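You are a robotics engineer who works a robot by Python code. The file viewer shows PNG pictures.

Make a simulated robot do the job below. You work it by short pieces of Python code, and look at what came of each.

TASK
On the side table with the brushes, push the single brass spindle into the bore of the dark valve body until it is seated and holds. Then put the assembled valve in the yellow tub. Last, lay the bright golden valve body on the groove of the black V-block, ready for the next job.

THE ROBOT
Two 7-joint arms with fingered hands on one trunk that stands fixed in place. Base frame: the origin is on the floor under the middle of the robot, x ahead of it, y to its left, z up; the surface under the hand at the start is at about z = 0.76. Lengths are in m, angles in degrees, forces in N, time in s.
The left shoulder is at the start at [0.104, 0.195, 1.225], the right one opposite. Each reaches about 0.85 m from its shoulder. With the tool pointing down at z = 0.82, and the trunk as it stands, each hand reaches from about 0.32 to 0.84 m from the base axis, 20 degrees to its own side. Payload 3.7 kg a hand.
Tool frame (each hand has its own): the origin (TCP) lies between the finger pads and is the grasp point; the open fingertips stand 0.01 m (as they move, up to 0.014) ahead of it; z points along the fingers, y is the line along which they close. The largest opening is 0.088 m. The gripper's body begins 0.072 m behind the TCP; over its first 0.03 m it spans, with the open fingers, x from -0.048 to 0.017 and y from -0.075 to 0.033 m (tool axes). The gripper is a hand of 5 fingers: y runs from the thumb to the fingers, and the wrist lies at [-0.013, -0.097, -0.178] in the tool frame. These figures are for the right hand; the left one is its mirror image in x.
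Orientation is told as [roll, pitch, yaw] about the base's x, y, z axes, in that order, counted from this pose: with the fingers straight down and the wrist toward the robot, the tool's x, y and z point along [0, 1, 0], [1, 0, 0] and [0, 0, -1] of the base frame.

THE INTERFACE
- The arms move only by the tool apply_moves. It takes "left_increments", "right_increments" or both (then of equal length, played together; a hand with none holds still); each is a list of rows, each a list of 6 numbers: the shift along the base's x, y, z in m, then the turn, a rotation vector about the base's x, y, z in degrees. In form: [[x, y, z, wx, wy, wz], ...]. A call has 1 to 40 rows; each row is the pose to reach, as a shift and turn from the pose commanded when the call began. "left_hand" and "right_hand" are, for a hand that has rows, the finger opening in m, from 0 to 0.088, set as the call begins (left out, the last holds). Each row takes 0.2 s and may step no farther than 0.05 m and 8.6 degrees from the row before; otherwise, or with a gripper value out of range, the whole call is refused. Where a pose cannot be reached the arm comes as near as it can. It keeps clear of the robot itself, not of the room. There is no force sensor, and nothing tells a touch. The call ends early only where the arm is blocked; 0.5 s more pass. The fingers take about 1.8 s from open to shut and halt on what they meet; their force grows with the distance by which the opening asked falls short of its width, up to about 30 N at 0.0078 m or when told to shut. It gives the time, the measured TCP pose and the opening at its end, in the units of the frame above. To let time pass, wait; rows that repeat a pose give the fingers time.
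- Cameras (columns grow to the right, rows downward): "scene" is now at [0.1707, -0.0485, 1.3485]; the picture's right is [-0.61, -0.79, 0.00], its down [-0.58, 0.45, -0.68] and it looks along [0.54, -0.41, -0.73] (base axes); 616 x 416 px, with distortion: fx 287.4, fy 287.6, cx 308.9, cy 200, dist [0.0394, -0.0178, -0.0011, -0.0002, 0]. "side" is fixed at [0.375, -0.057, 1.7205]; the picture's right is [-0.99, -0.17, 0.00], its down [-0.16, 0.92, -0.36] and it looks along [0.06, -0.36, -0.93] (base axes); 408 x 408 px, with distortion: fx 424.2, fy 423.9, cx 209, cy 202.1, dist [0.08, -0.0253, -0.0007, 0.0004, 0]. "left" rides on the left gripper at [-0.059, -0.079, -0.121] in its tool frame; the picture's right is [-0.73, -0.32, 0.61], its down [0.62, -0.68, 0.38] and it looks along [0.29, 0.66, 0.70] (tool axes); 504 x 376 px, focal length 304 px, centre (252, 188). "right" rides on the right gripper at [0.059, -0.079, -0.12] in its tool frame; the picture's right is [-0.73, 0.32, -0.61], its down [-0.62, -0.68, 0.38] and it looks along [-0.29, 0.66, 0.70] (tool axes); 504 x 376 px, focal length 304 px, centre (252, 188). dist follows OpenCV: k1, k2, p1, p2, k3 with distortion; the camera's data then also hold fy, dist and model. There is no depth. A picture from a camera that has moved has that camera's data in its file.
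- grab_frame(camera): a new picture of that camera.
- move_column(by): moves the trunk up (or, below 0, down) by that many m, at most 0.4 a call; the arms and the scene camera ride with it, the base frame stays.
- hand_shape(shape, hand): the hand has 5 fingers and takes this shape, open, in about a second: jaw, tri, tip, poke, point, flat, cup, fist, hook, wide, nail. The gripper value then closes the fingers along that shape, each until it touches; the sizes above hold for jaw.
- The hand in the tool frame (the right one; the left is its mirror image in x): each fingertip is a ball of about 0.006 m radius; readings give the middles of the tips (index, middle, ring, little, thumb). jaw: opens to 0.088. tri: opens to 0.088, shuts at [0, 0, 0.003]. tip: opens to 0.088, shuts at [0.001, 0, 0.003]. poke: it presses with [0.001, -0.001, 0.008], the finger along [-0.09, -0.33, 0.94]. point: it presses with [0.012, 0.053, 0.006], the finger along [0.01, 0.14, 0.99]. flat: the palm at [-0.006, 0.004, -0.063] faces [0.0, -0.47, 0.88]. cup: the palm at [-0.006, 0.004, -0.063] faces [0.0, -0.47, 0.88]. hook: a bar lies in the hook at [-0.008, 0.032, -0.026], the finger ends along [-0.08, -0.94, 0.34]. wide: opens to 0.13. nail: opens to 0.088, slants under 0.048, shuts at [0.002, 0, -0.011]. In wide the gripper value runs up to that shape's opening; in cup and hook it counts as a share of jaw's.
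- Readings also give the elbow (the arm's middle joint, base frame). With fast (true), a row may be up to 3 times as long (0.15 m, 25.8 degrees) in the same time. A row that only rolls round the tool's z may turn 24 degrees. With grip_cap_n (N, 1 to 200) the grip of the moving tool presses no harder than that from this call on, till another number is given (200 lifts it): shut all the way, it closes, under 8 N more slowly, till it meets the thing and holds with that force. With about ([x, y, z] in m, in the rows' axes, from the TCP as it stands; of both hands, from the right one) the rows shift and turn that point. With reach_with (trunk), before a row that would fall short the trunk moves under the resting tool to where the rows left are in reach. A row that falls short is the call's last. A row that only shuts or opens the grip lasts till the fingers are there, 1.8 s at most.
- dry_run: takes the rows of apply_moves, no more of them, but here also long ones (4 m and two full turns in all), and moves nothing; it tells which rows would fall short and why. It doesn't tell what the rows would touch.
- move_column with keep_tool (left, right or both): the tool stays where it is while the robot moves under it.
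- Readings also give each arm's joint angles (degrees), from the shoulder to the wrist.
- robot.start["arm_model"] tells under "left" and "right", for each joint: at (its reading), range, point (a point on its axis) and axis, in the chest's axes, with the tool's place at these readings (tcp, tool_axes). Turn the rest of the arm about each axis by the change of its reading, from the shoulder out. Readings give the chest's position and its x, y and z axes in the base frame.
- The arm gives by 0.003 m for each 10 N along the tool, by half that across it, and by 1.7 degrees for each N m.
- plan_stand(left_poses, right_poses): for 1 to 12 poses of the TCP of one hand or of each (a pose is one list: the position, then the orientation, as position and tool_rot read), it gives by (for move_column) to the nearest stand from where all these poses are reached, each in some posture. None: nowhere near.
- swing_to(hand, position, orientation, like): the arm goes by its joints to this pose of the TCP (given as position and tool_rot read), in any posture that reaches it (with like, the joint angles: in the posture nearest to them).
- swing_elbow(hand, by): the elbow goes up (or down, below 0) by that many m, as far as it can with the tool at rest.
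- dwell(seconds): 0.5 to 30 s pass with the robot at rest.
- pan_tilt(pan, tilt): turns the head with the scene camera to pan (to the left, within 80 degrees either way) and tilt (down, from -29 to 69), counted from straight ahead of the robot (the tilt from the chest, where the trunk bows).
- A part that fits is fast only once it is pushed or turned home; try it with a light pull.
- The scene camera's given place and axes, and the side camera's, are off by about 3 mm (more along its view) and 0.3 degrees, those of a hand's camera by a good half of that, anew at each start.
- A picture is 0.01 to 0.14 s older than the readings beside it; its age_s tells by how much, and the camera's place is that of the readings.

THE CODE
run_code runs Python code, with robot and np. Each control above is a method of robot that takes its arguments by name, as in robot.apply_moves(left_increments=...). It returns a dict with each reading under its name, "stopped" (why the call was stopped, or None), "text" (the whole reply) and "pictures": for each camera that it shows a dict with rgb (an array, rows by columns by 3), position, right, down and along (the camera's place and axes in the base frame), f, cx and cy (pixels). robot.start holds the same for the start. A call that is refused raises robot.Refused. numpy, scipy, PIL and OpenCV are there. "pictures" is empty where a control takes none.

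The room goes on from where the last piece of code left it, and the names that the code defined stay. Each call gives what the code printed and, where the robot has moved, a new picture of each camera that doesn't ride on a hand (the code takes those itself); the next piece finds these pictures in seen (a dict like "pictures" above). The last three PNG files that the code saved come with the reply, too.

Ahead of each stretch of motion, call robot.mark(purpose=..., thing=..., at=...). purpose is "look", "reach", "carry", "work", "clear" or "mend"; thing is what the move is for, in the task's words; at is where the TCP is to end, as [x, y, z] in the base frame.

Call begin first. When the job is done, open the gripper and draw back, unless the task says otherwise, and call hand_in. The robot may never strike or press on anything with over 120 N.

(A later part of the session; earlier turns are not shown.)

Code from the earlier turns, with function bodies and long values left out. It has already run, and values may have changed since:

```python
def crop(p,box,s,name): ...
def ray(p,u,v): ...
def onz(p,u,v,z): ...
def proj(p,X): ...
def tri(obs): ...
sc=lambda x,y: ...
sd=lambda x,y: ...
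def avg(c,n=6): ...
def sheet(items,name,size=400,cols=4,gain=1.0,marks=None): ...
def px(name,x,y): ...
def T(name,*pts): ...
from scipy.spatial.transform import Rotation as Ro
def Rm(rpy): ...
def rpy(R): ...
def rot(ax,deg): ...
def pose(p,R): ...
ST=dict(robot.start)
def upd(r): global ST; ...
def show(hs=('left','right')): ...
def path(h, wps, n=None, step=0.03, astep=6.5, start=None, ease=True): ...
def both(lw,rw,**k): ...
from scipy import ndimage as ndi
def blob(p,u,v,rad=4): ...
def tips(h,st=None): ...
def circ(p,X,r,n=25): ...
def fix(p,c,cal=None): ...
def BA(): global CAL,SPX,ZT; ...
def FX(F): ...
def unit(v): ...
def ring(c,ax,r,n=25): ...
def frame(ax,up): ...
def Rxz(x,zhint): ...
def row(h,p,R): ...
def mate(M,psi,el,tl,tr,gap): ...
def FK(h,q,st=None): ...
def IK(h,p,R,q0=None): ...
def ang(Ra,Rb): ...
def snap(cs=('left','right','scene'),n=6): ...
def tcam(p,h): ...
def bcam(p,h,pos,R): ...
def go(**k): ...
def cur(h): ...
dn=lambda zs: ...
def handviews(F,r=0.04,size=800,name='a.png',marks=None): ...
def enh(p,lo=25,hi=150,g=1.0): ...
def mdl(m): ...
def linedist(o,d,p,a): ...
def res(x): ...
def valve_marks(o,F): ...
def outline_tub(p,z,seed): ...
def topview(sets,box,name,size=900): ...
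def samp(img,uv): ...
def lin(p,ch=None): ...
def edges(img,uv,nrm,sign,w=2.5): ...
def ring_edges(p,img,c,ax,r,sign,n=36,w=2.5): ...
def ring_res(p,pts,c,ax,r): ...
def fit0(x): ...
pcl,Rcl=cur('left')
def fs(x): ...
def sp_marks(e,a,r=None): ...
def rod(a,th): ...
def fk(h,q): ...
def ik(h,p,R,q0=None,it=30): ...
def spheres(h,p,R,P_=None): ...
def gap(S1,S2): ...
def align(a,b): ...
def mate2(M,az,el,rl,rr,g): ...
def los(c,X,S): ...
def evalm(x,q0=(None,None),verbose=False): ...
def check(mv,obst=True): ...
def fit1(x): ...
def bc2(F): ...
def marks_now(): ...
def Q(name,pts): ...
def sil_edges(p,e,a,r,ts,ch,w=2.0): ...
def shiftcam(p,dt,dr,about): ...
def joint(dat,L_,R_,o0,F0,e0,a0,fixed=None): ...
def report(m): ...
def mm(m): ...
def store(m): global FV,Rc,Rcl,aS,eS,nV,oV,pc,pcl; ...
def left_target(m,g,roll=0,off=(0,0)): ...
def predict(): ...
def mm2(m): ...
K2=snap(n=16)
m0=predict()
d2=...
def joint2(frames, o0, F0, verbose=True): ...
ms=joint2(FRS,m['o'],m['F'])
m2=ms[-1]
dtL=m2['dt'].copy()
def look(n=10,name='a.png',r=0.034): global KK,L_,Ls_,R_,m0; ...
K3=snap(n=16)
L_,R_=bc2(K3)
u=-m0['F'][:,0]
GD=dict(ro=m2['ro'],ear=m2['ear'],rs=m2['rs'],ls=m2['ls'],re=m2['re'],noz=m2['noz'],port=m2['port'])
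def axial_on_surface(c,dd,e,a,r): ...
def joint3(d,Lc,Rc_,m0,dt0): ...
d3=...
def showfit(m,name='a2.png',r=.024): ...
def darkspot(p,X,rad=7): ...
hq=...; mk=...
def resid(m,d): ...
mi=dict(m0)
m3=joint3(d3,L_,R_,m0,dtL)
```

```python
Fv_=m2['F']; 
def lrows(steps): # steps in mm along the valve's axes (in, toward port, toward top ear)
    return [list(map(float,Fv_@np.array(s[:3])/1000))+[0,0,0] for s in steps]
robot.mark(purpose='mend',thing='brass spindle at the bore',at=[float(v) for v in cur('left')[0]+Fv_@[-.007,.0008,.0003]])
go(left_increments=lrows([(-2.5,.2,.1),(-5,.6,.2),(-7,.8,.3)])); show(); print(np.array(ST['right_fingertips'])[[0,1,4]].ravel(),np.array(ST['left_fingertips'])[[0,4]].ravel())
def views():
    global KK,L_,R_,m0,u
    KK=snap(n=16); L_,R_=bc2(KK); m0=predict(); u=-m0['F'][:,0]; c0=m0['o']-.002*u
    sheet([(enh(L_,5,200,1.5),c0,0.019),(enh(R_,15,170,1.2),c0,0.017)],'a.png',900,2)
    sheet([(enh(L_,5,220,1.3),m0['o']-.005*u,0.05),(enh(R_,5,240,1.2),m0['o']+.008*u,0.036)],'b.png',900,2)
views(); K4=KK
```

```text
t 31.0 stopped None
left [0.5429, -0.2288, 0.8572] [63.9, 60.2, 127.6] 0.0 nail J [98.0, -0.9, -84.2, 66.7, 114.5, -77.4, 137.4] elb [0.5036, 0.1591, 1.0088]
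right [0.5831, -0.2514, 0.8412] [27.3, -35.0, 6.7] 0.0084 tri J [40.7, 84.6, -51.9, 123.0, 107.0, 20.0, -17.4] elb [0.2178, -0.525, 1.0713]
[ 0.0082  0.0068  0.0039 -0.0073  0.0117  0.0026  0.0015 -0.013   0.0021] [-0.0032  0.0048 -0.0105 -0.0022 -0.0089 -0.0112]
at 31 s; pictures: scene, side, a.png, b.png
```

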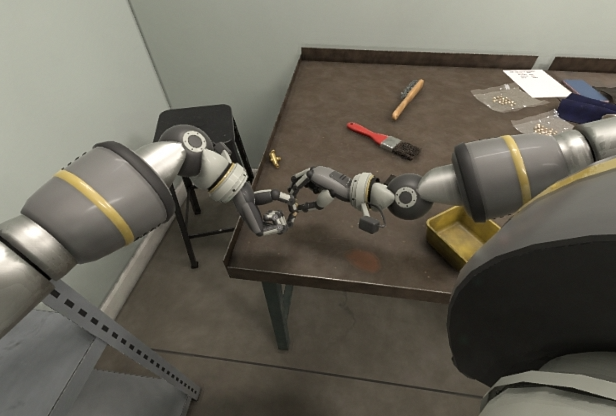

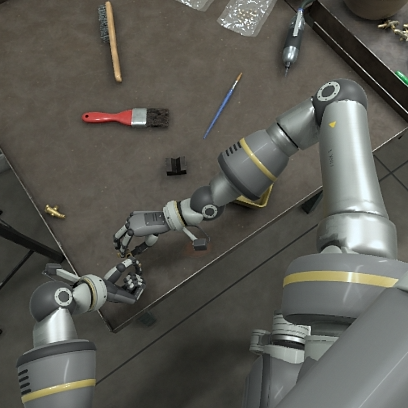

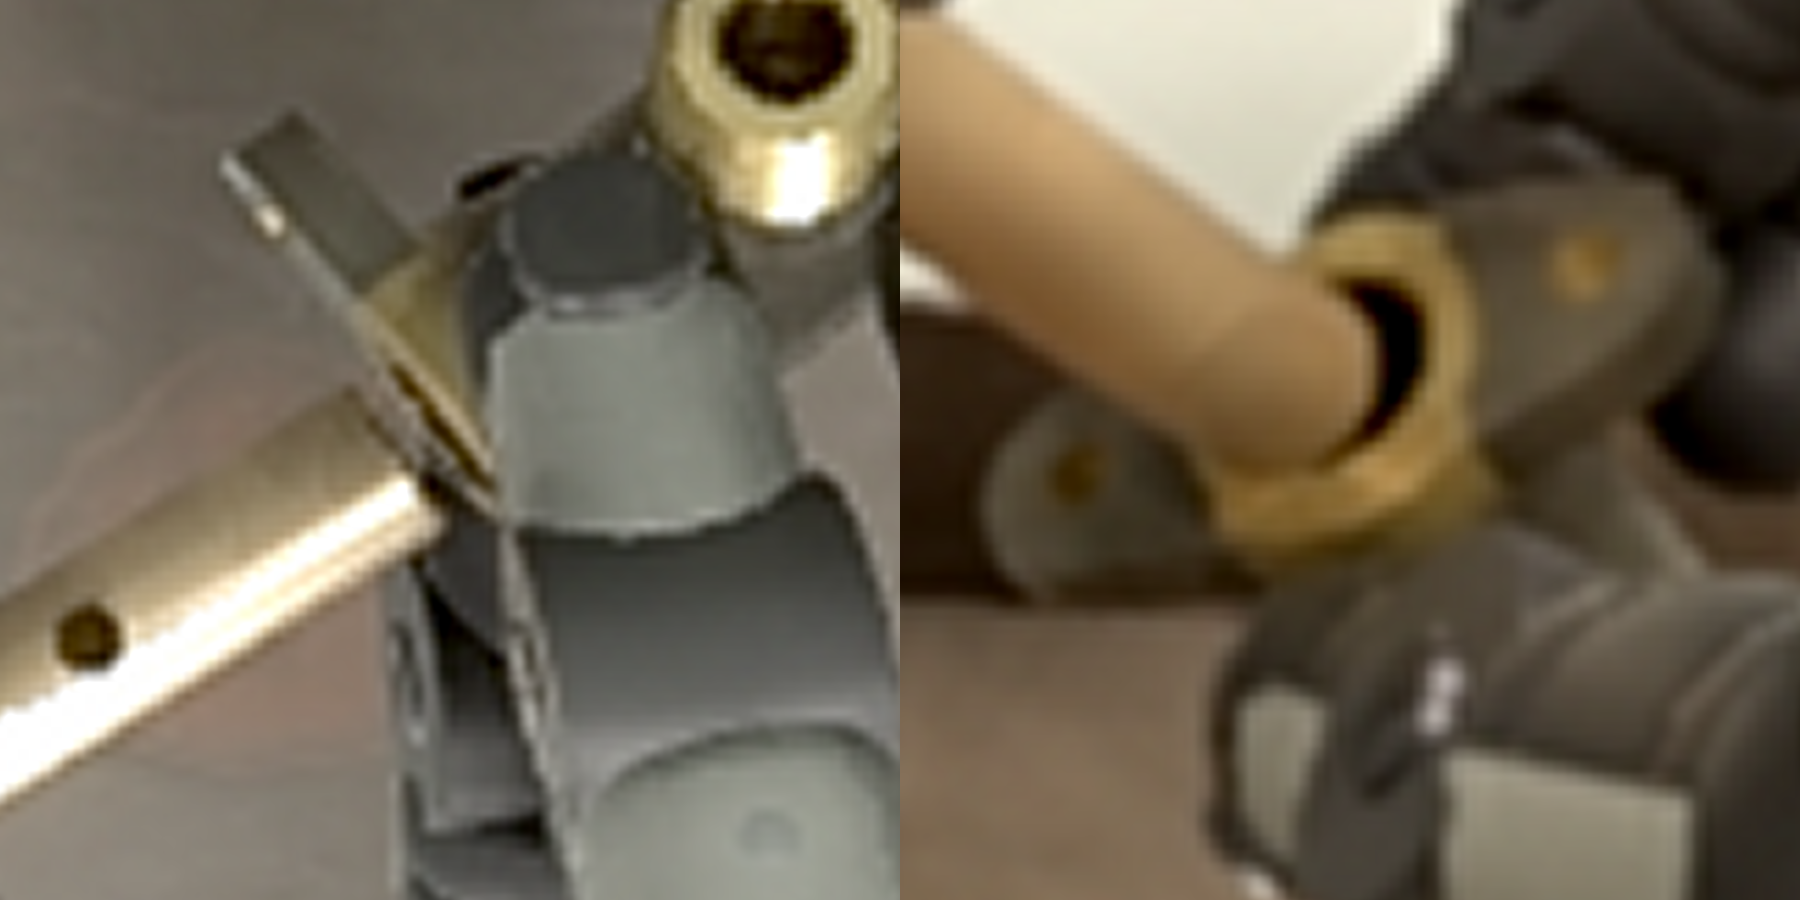

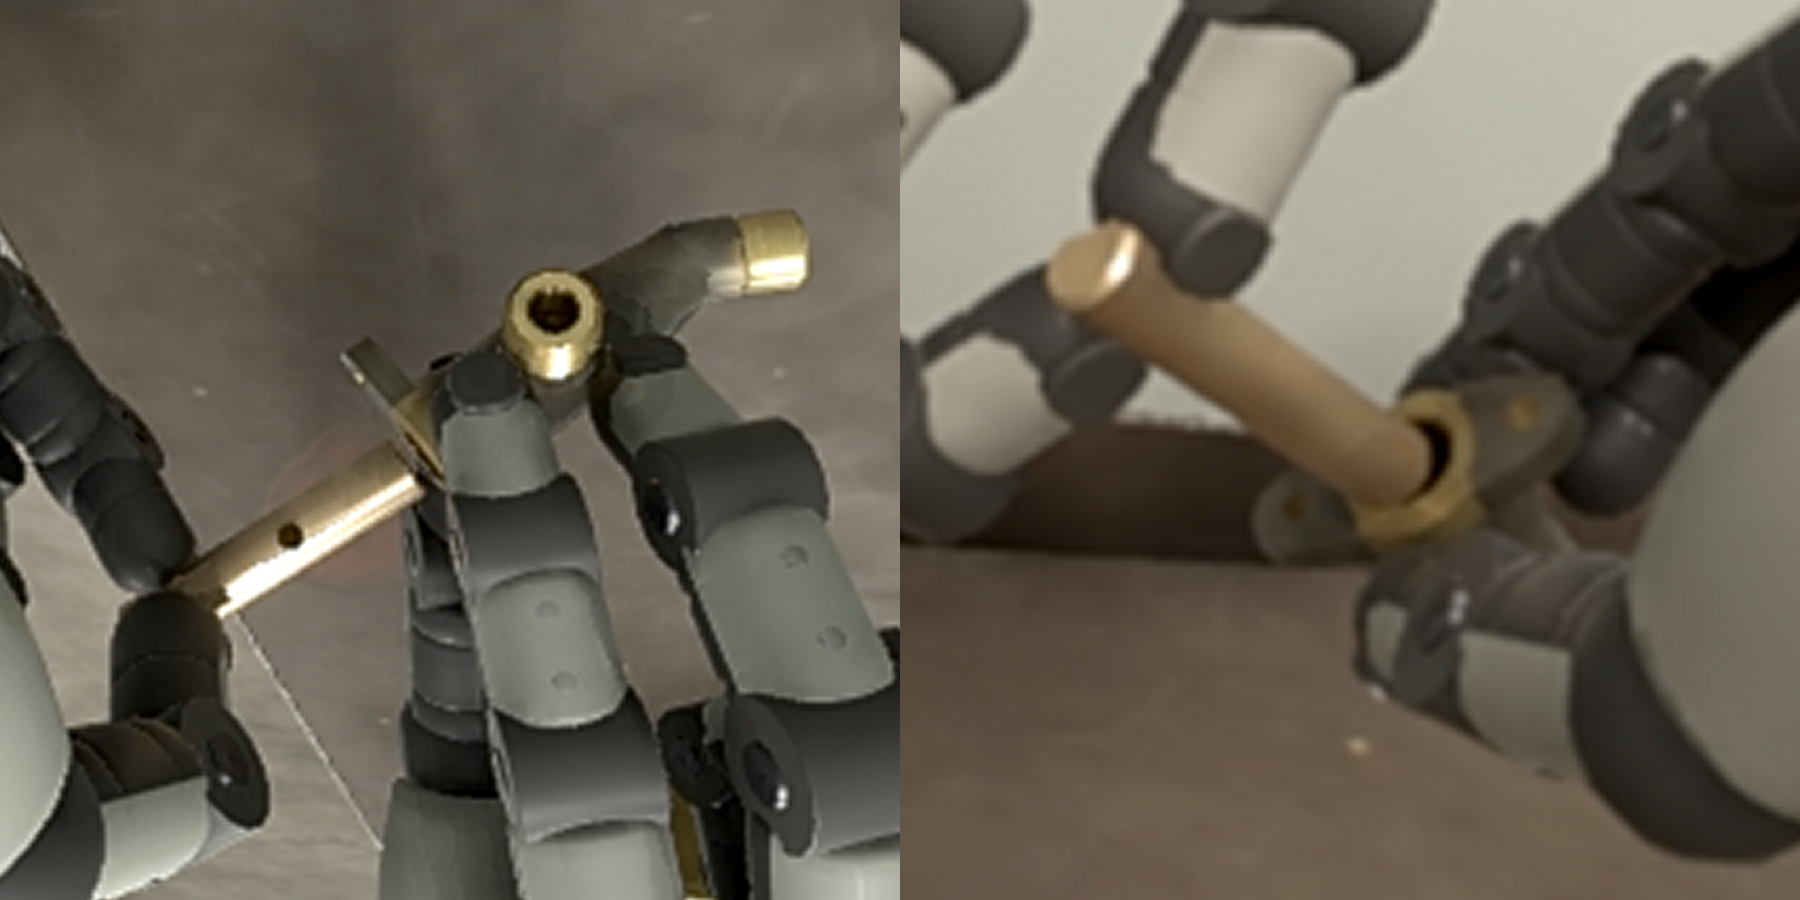

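```python
GD['rs']=0.0036
d4=dict(L=dict(earB=Q('a.png',[(270,220)])[0],earcorner=Q('a.png',[(222,162)])[0],earside=Q('a.png',[(296,113)]),port=Q('b.png',[(554,309)])[0],noz=Q('b.png',[(774,251)])[0],hole=darkspot(L_,m0['e']-.015*m0['a'],5),
               tip=Q('a.png',[(403,455)])[0],sil=Q('a.png',[(15,596),(180,490),(350,388),(15,793),(220,662),(440,527)])),
        R=dict(earB=Q('a.png',[(1078,470)])[0],earT=Q('a.png',[(1585,265)])[0],outer=Q('a.png',[(1400,213),(1330,225),(1478,340),(1420,475),(1340,527),(1270,545),(1210,500)]),
               sil=Q('a.png',[(970,28),(1100,128),(1250,243),(910,248),(1020,330),(1150,420)]),tiparc=Q('a.png',[(1355,305),(1378,355),(1368,410),(1335,450),(1280,466)]),rear=Q('b.png',[(1093,268)])[0]))
m4=joint3(d4,L_,R_,m0,dtL); resid(m4,d4); showfit(m4)
```

```text
rms 0.30 tip mm, dir deg [-1.7  -2.24 -0.34  7.39  5.59] sd [0.18 0.23 0.12 0.9  0.47] cam [-1.01 -0.17  0.68  0.12 -0.15  0.17]
 valve moved [1.2 3.2 0.2] [ 2.7  5.6 -7.7]  spindle tip moved [ 0.2  0.4 -0.4] [-0.  -0.5  0.2]
L earB [0.6 0.5]
L noz [-0.4 -0.2]
L port [-0.3  0.5]
L tip [-0.4 -0.1]
L sil [-0.2 -0.1 -0.4 -0.1 -0.3 -0.2]
R earB [0.2 0.2]
R earT [-0.3  0. ]
R rear [ 0.1 -1.1]
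R outer [ 0.4  0.2 -0.9  0.6  0.7  1.1 -0.9]
R tiparc [ 0.6 -0.3 -0.6 -0.9 -1.7]
R sil [ 0.1 -0.1 -0.4 -0.5  0.   0.3]
at 31 s; pictures: a2.png
```

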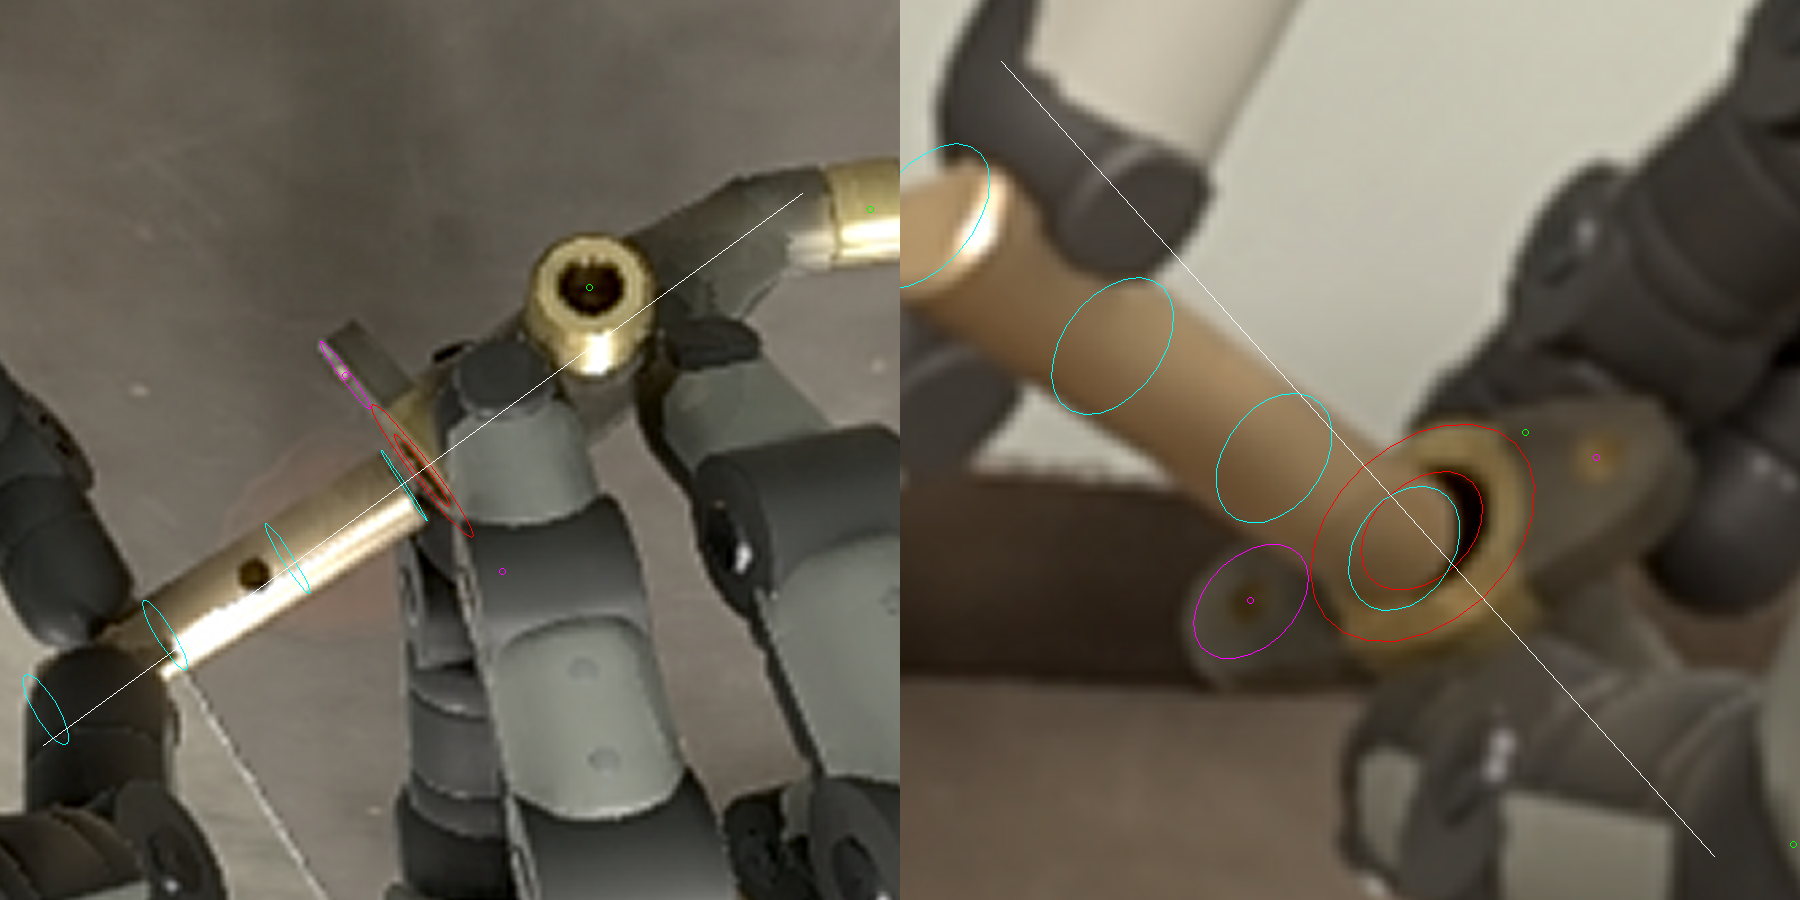

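```python
def left_target(m,g,frac=1.0,off=(0,0)):
    F=m['F']; u=-F[:,0]; pl_,Rl_=cur('left'); dR=Ro.from_rotvec(Ro.from_matrix(align(m['a'],-u)).as_rotvec()*frac).as_matrix()
    tip=m['o']+g*u+F[:,1]*off[0]+F[:,2]*off[1]
    return tip-dR@(m['e']-pl_),dR@Rl_
store(m4); dtL=m4['dt'].copy()
t=left_target(m4,.0013,.8); rows=path('left',[t],n=5); check(dict(left_increments=rows))
robot.mark(purpose='mend',thing='brass spindle at the bore',at=[float(v) for v in t[0]])
go(left_increments=rows); show(); print(np.array(ST['right_fingertips'])[[0,1,4]].ravel(),np.array(ST['left_fingertips'])[[0,4]].ravel())
views(); K5=KK
```

```text
rows 5 gap [0.024 0.023 0.022 0.021 0.02 ] low [0.8246 0.8287] [ 99.  -5. -85.  56. 121. -86. 134.] [ 41.  84. -52. 123. 107.  19. -17.]
['every row is in reach']
t 32.5 stopped None
left [0.5466, -0.2277, 0.8606] [70.2, 53.9, 130.2] 0.0 nail J [98.4, -5.4, -83.2, 56.4, 118.9, -86.5, 134.6] elb [0.4999, 0.1326, 1.0154]
right [0.5831, -0.2515, 0.8413] [27.3, -35.0, 6.7] 0.0097 tri J [40.7, 84.6, -51.9, 122.9, 107.0, 20.0, -17.4] elb [0.2178, -0.525, 1.0713]
[ 0.0085  0.0046  0.004  -0.0071  0.0104  0.0012  0.0008 -0.0145  0.0029] [-0.0032  0.0048 -0.0105 -0.0022 -0.0089 -0.0112]
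at 32 s; pictures: scene, side, a.png, b.png
```

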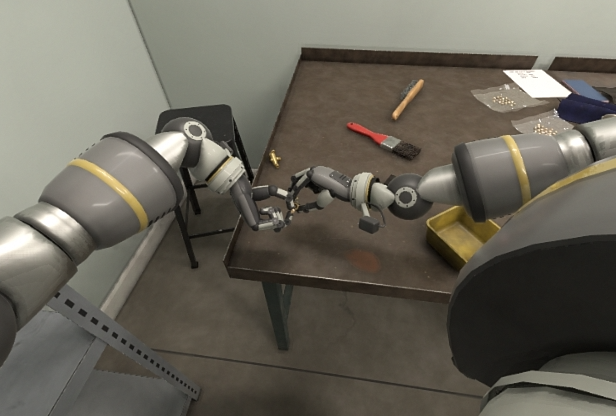

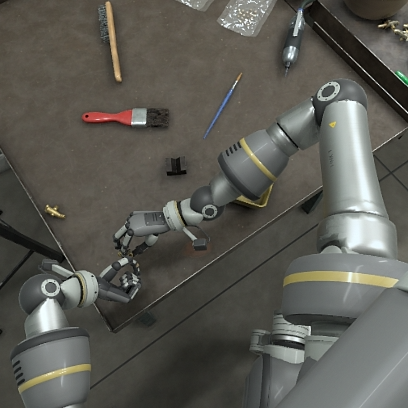

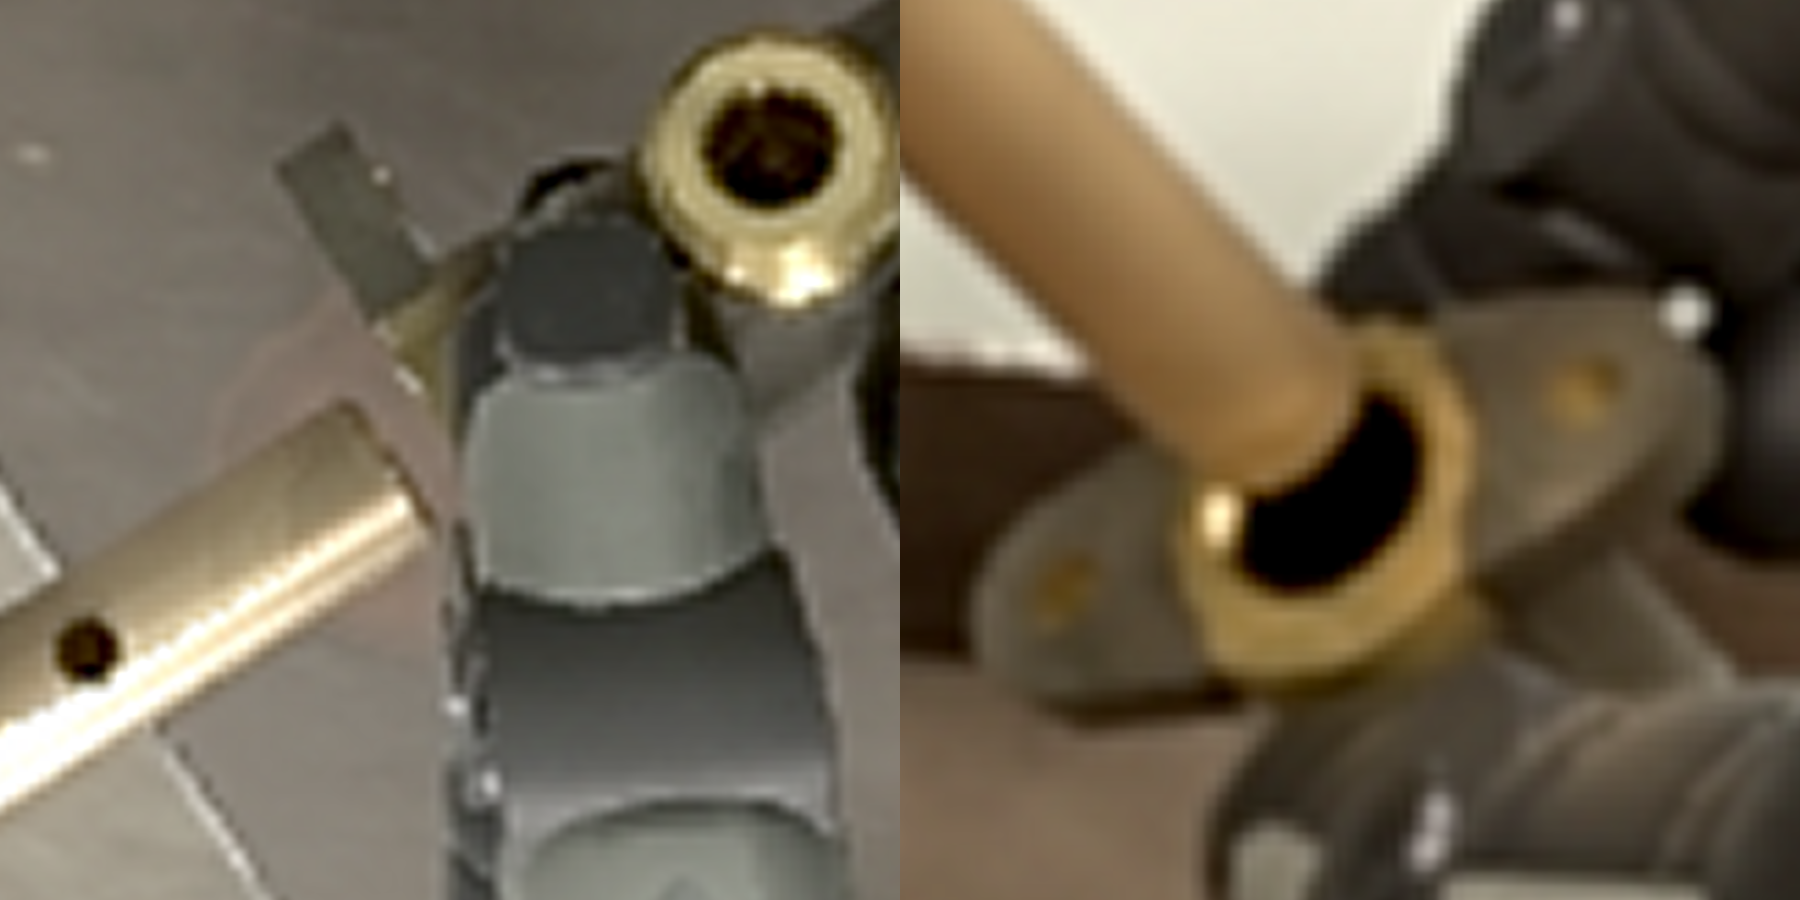

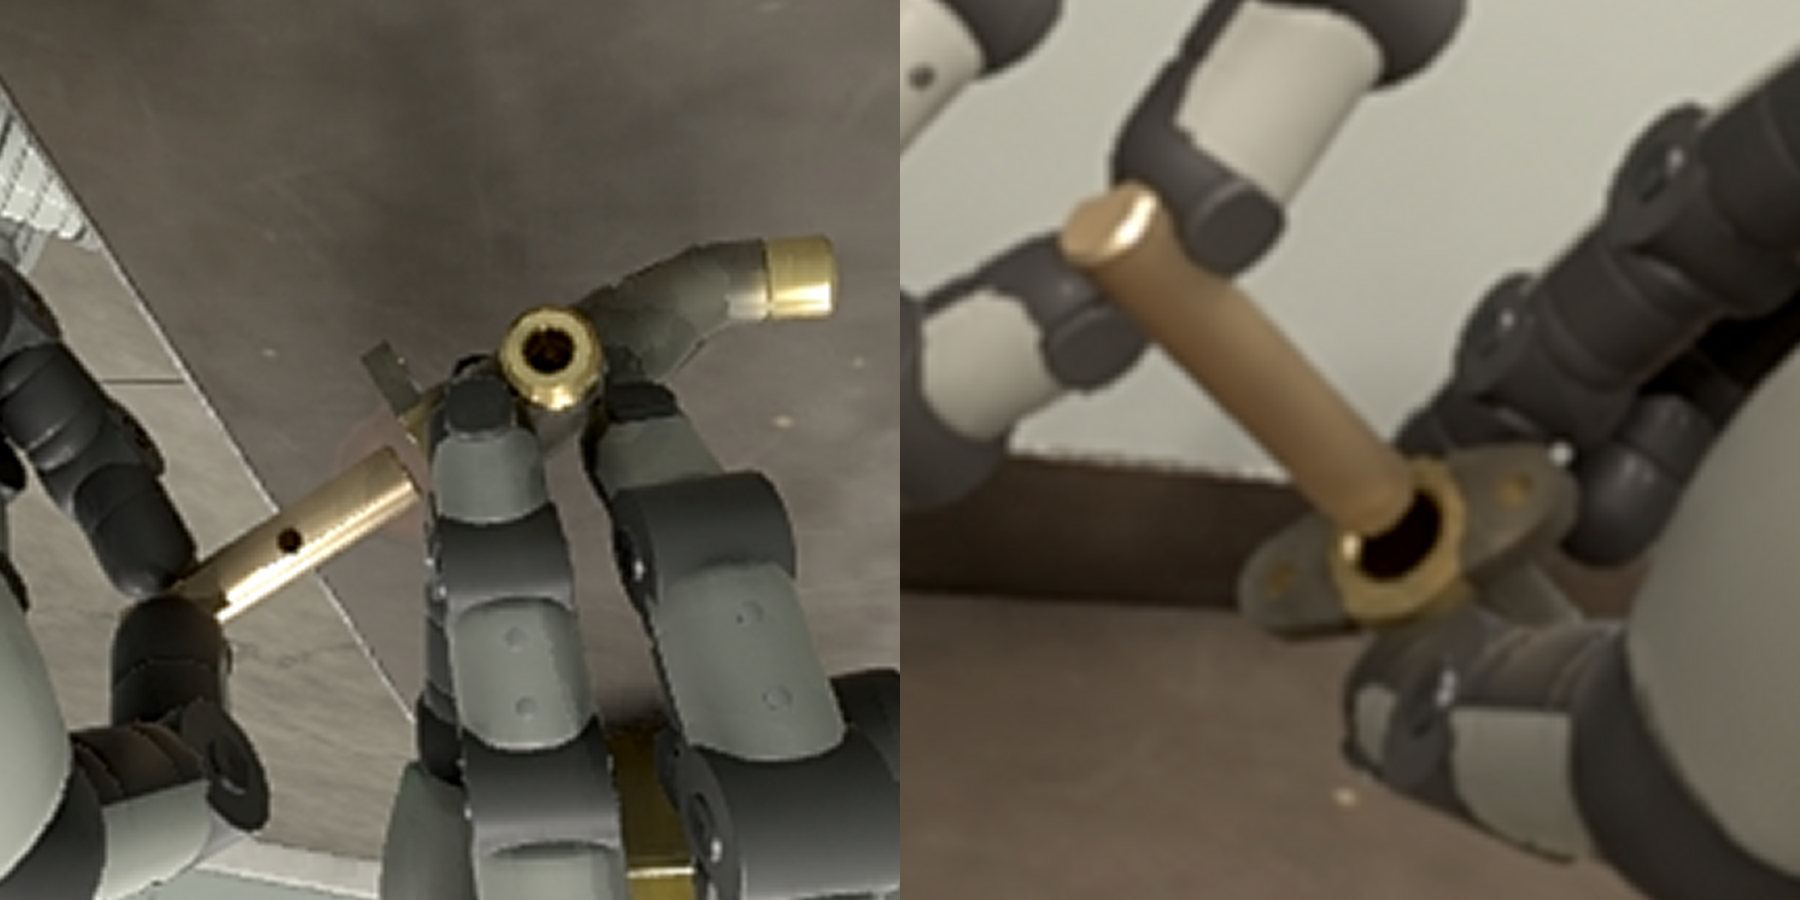

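```python
seq=[K5]
for k in range(2):
    upd(robot.dwell(seconds=0.8)); print(ST['time_s'],ST['right_grip_width'],np.array(ST['right_fingertips'])[[0,1,4]].ravel())
    seq.append(snap(('left','right'),4))
sheet([(enh(bc2(F)[1],5,200,1.2),m0['o'],0.018) for F in seq]+[(enh(bc2(F)[0],5,200,1.2),m0['o']-.006*u,0.025) for F in seq],'c.png',520,3)
views(); K6=KK
```

```text
33.3 0.0097 [ 0.0085  0.0046  0.004  -0.0071  0.0104  0.0012  0.0008 -0.0145  0.0029]
34.1 0.0096 [ 0.0081  0.0048  0.0028 -0.0071  0.0104  0.0012 -0.0017 -0.0148  0.0022]
at 34 s; pictures: scene, side, c.png, a.png, b.png
```

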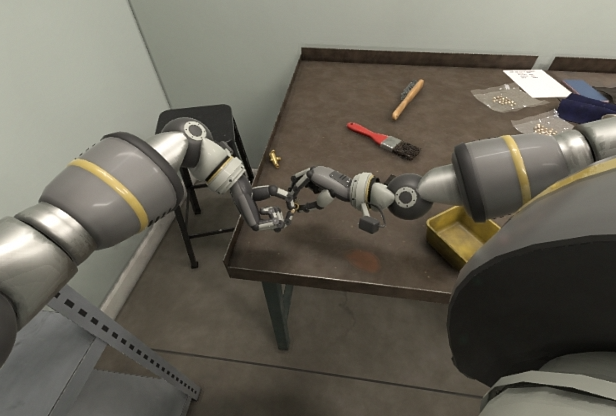

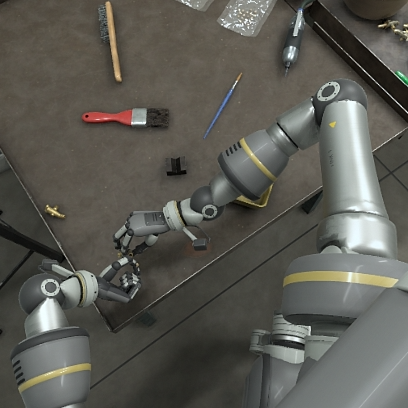

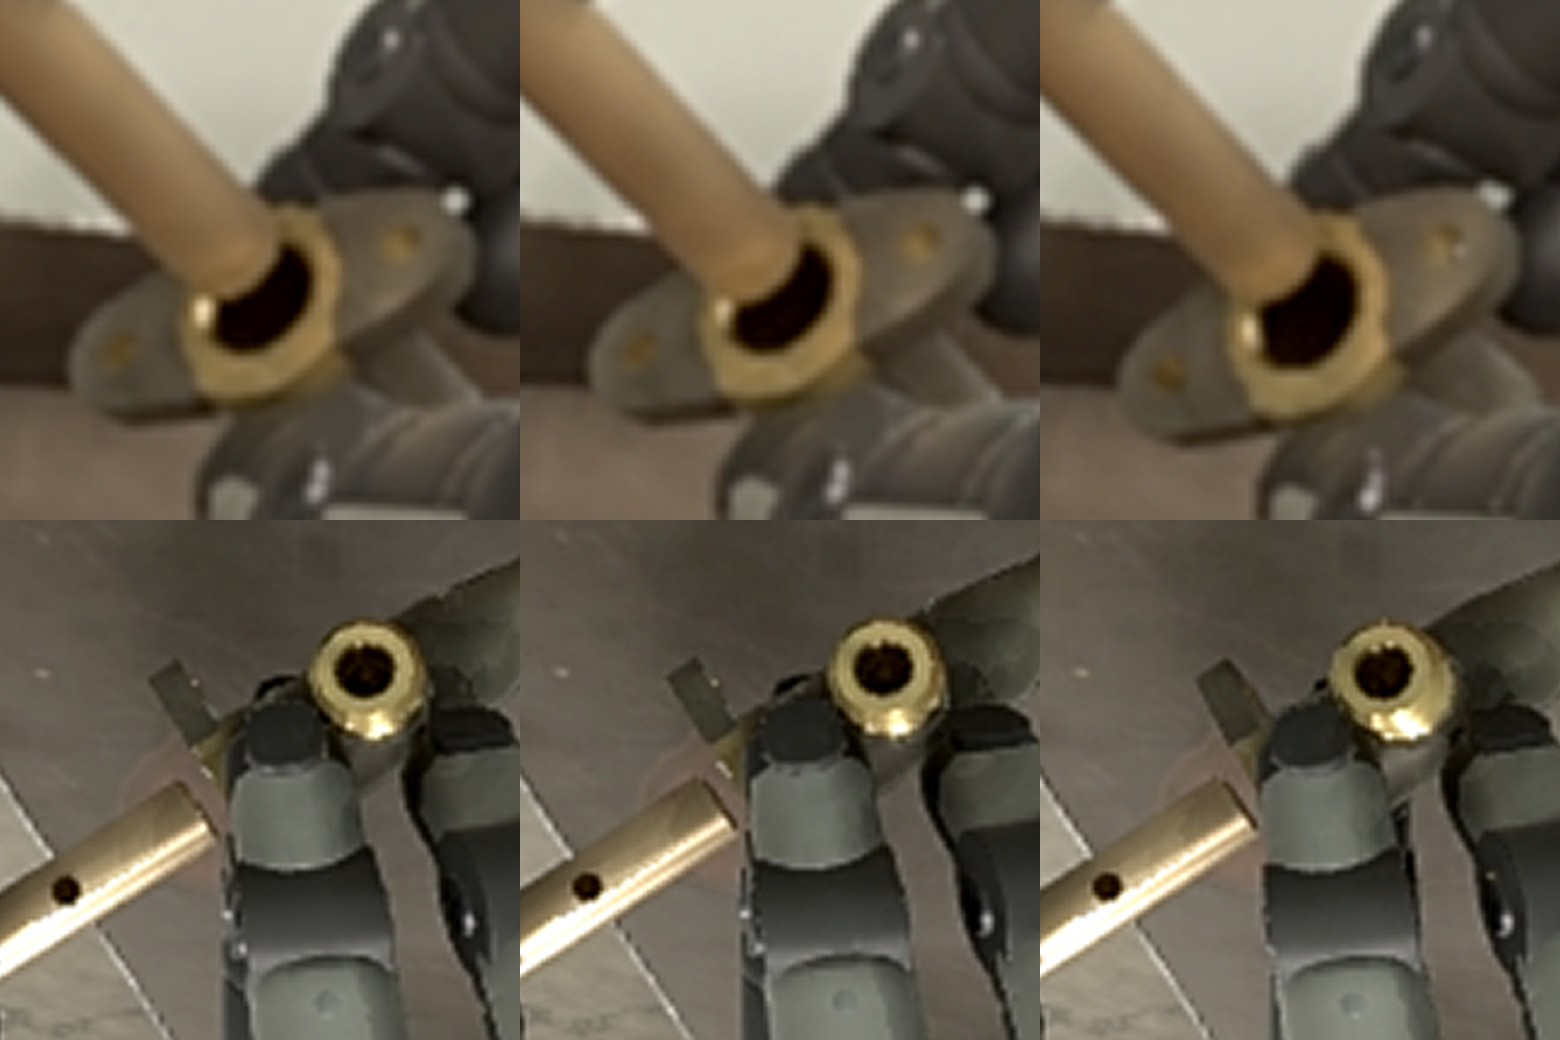

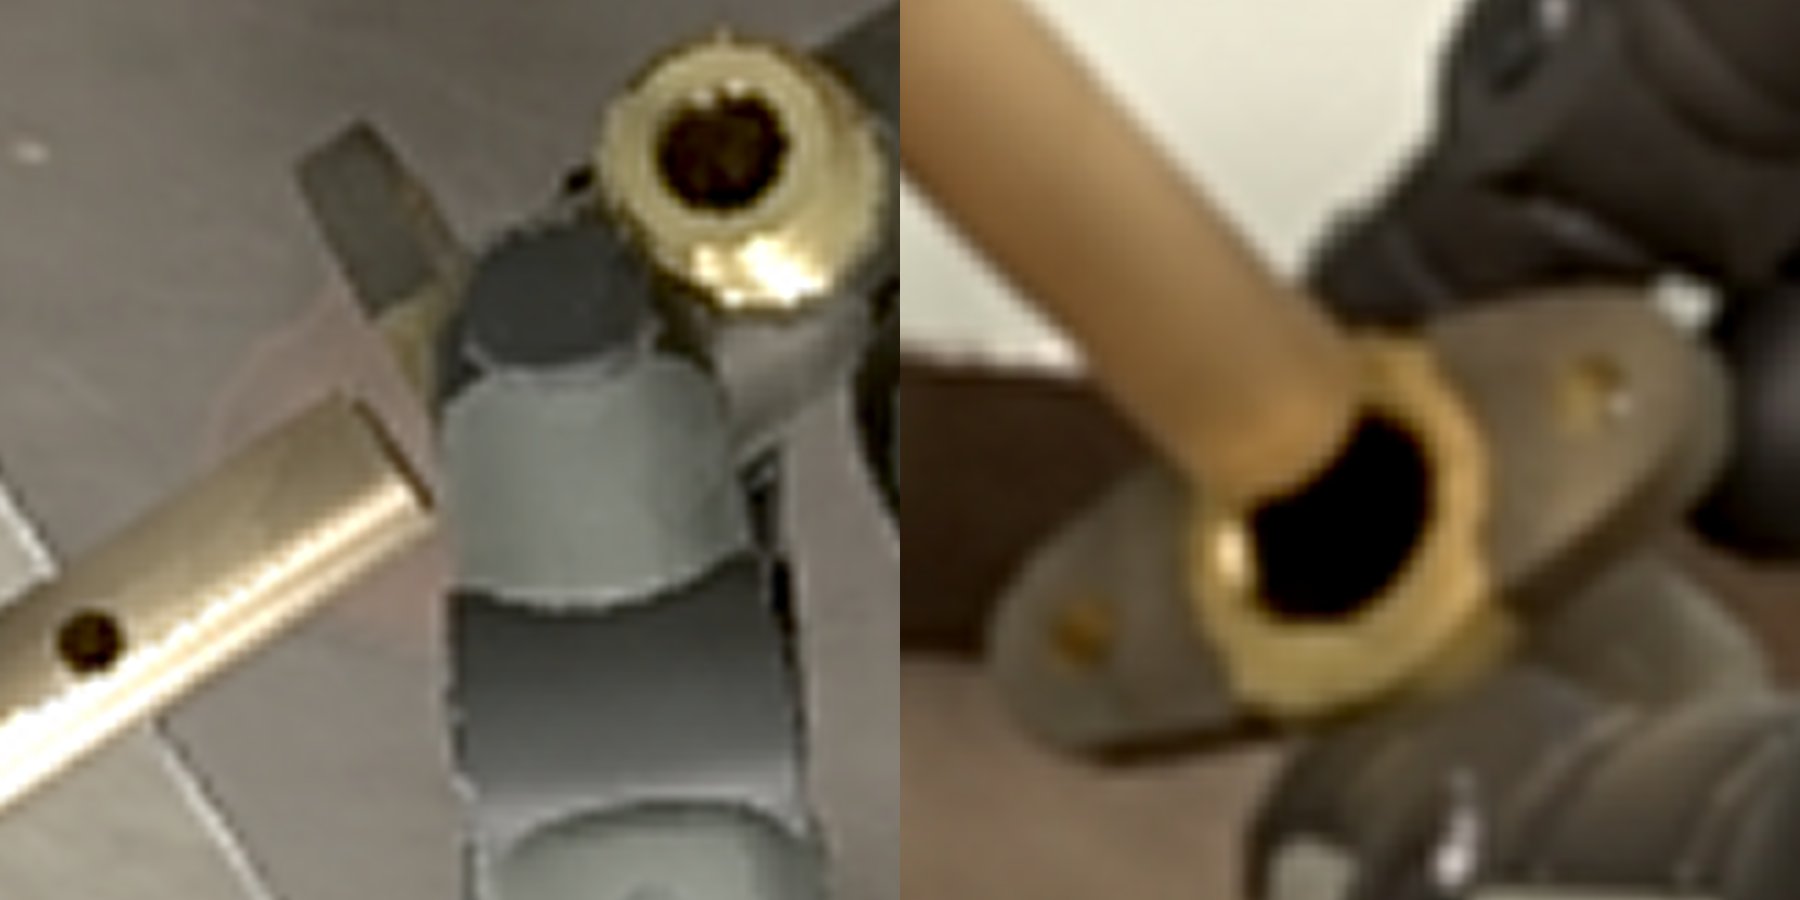

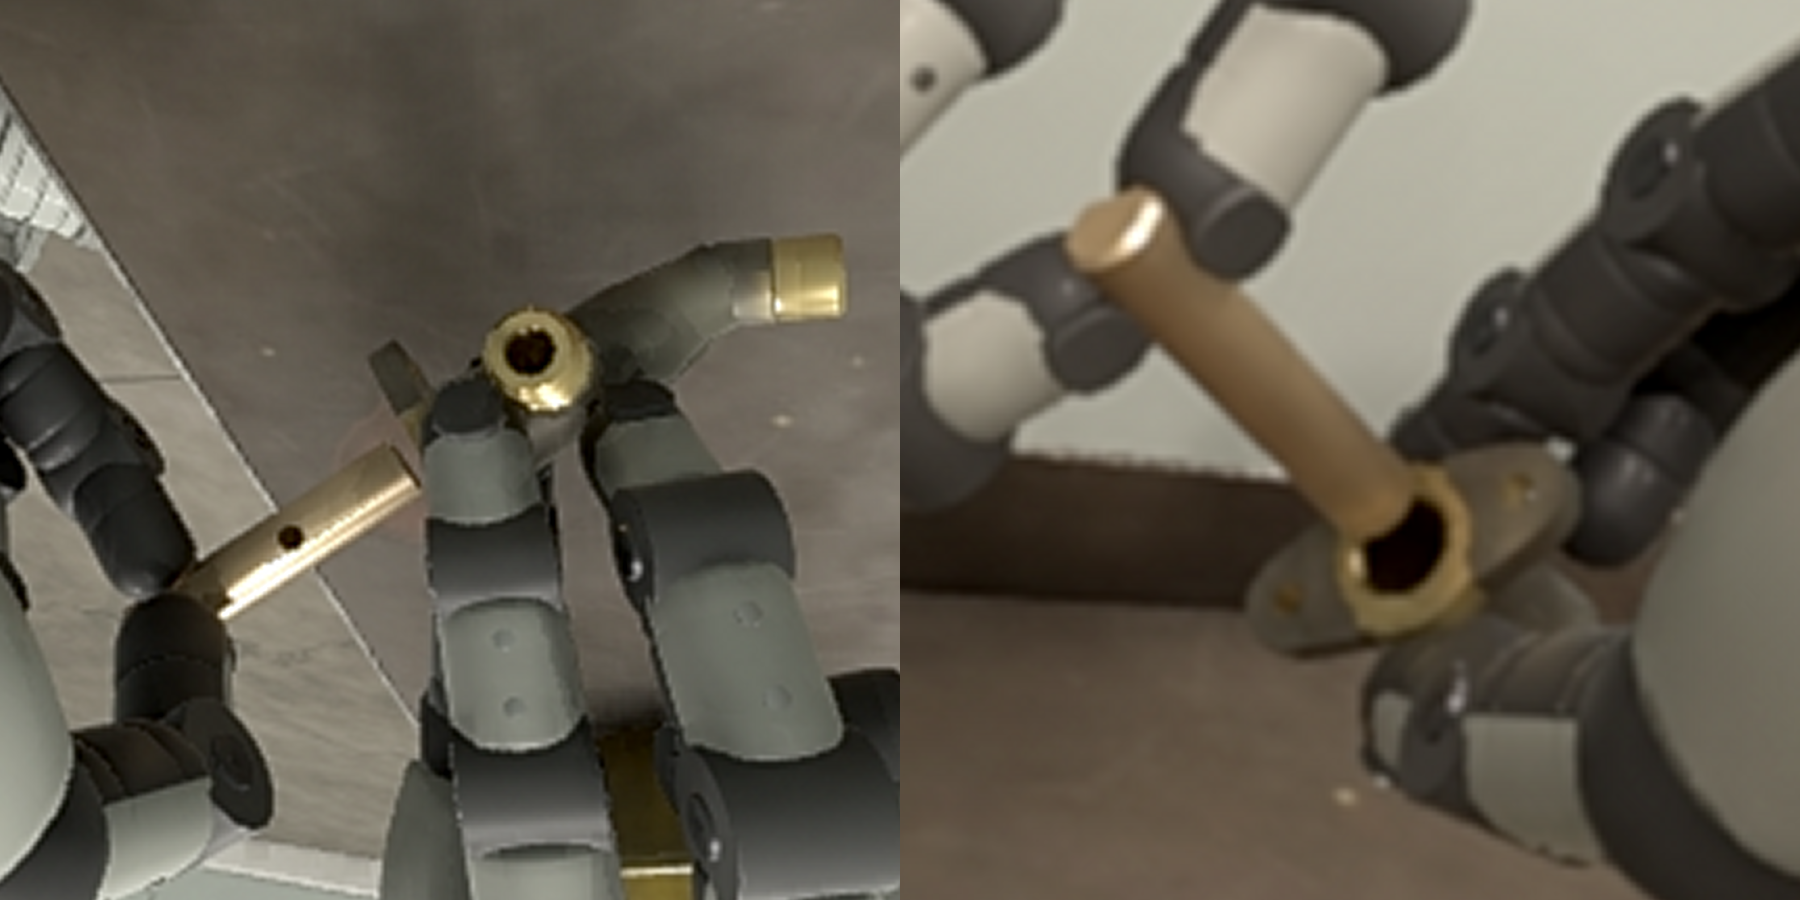

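```python
d6=dict(L=dict(earcorner=Q('a.png',[(297,165)])[0],earside=Q('a.png',[(362,120)]),port=Q('b.png',[(529,350)])[0],noz=Q('b.png',[(809,278)])[0],hole=darkspot(L_,m0['e']-.015*m0['a'],5),
               tip=Q('a.png',[(393,455)])[0],sil=Q('a.png',[(15,600),(180,494),(345,392),(15,797),(220,660),(430,522)])),
        R=dict(earB=Q('a.png',[(1082,635)])[0],earT=Q('a.png',[(1597,390)])[0],outer=Q('a.png',[(1400,335),(1488,490),(1440,640),(1360,702),(1290,718),(1232,695),(1192,590)]),
               sil=Q('a.png',[(1020,10),(1150,143),(1290,288),(910,185),(1030,308),(1150,432)]),tiparc=Q('a.png',[(1355,390),(1340,440),(1300,478),(1250,495)]),rear=Q('b.png',[(1113,230)])[0]))
m6=joint3(d6,L_,R_,m0,dtL); resid(m6,d6); showfit(m6)
for nm,mk in(('K2',m2),('K3',m3),('K4',m4),('K6',m6)): print(nm,((mk['o']-m2['o'])@m2['F']*1000).round(1),np.degrees(mk['F'][:,0]@m2['F'])[1:].round(1),'spindle',np.degrees(mk['a']@m2['F'])[1:].round(1))
```

```text
rms 0.36 tip mm, dir deg [-2.67  3.44 -0.31 -5.28 -2.48] sd [0.28 0.3  0.16 1.21 0.58] cam [-1.06  0.66  1.57  0.16 -0.16  0.29]
 valve moved [ 1.  -3.8 -0.3] [-2.  -2.8  7.9]  spindle tip moved [-0.8 -0.8 -0.9] [-0.   1.1 -0.8]
L noz [-0.  -0.1]
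L port [-0.2  0.2]
L tip [-0.2 -0.1]
L sil [-0.1 -0.2 -0.7 -0.  -0.4 -0.6]
R earB [0.6 0.3]
R earT [-0.4  0.6]
R rear [-0.7 -0.2]
R outer [ 1.  -1.1  0.5  1.   1.3  0.8 -1.2]
R tiparc [-0.7 -0.6 -0.7 -0.7]
R sil [-0.6 -0.4 -0.2 -0.7 -0.4  0. ]
K2 [0. 0. 0.] [ 0. -0.] spindle [ 0.9 -0.9]
K3 [ 2.5 -0.7  1.2] [ 7.1 -2.9] spindle [-1.2  1.7]
K4 [1.2 3.2 0.2] [-7.6 -5.7] spindle [-0.5  0.2]
K6 [ 1.7 -0.7 -0.4] [ 0.2 -2.8] spindle [-5.  -5.3]
at 34 s; pictures: a2.png
```

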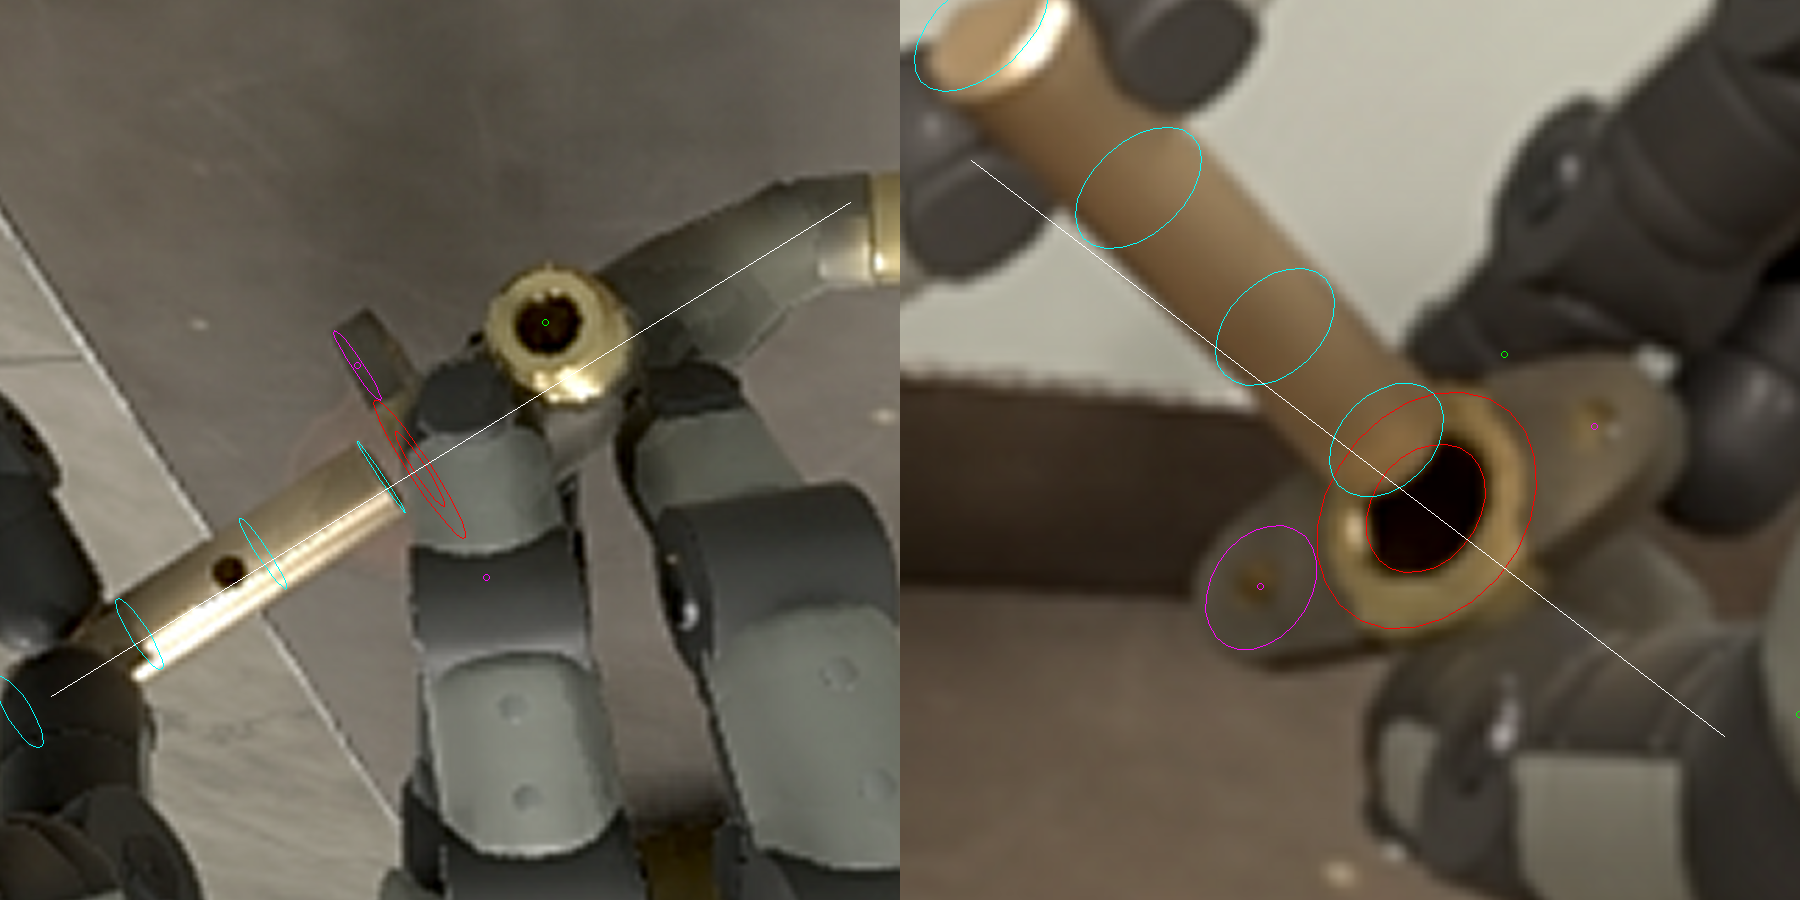

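```python
store(m6); dtL=m6['dt'].copy()
t=left_target(m6,.0012,.85,(0.0002,0)); rows=path('left',[t],n=3)
robot.mark(purpose='mend',thing='brass spindle at the bore',at=[float(v) for v in t[0]])
go(left_increments=rows); show(); print(np.array(ST['right_fingertips'])[[0,1,4]].ravel(),np.array(ST['left_fingertips'])[[0,4]].ravel())
views(); K7=KK
```

```text
t 35.1 stopped None
left [0.543, -0.2319, 0.8582] [65.5, 57.5, 128.9] 0.0 nail J [98.1, -2.8, -83.7, 63.3, 115.6, -80.4, 137.8] elb [0.5001, 0.1473, 1.0088]
right [0.5832, -0.2516, 0.8413] [27.4, -35.1, 6.7] 0.0103 tri J [40.7, 84.6, -51.9, 122.9, 107.0, 20.0, -17.4] elb [0.2178, -0.525, 1.0713]
[ 0.007   0.0064  0.0037 -0.0075  0.0099  0.0003 -0.0009 -0.014   0.0026] [-0.0032  0.0048 -0.0105 -0.0022 -0.0089 -0.0112]
at 35 s; pictures: scene, side, a.png, b.png
```

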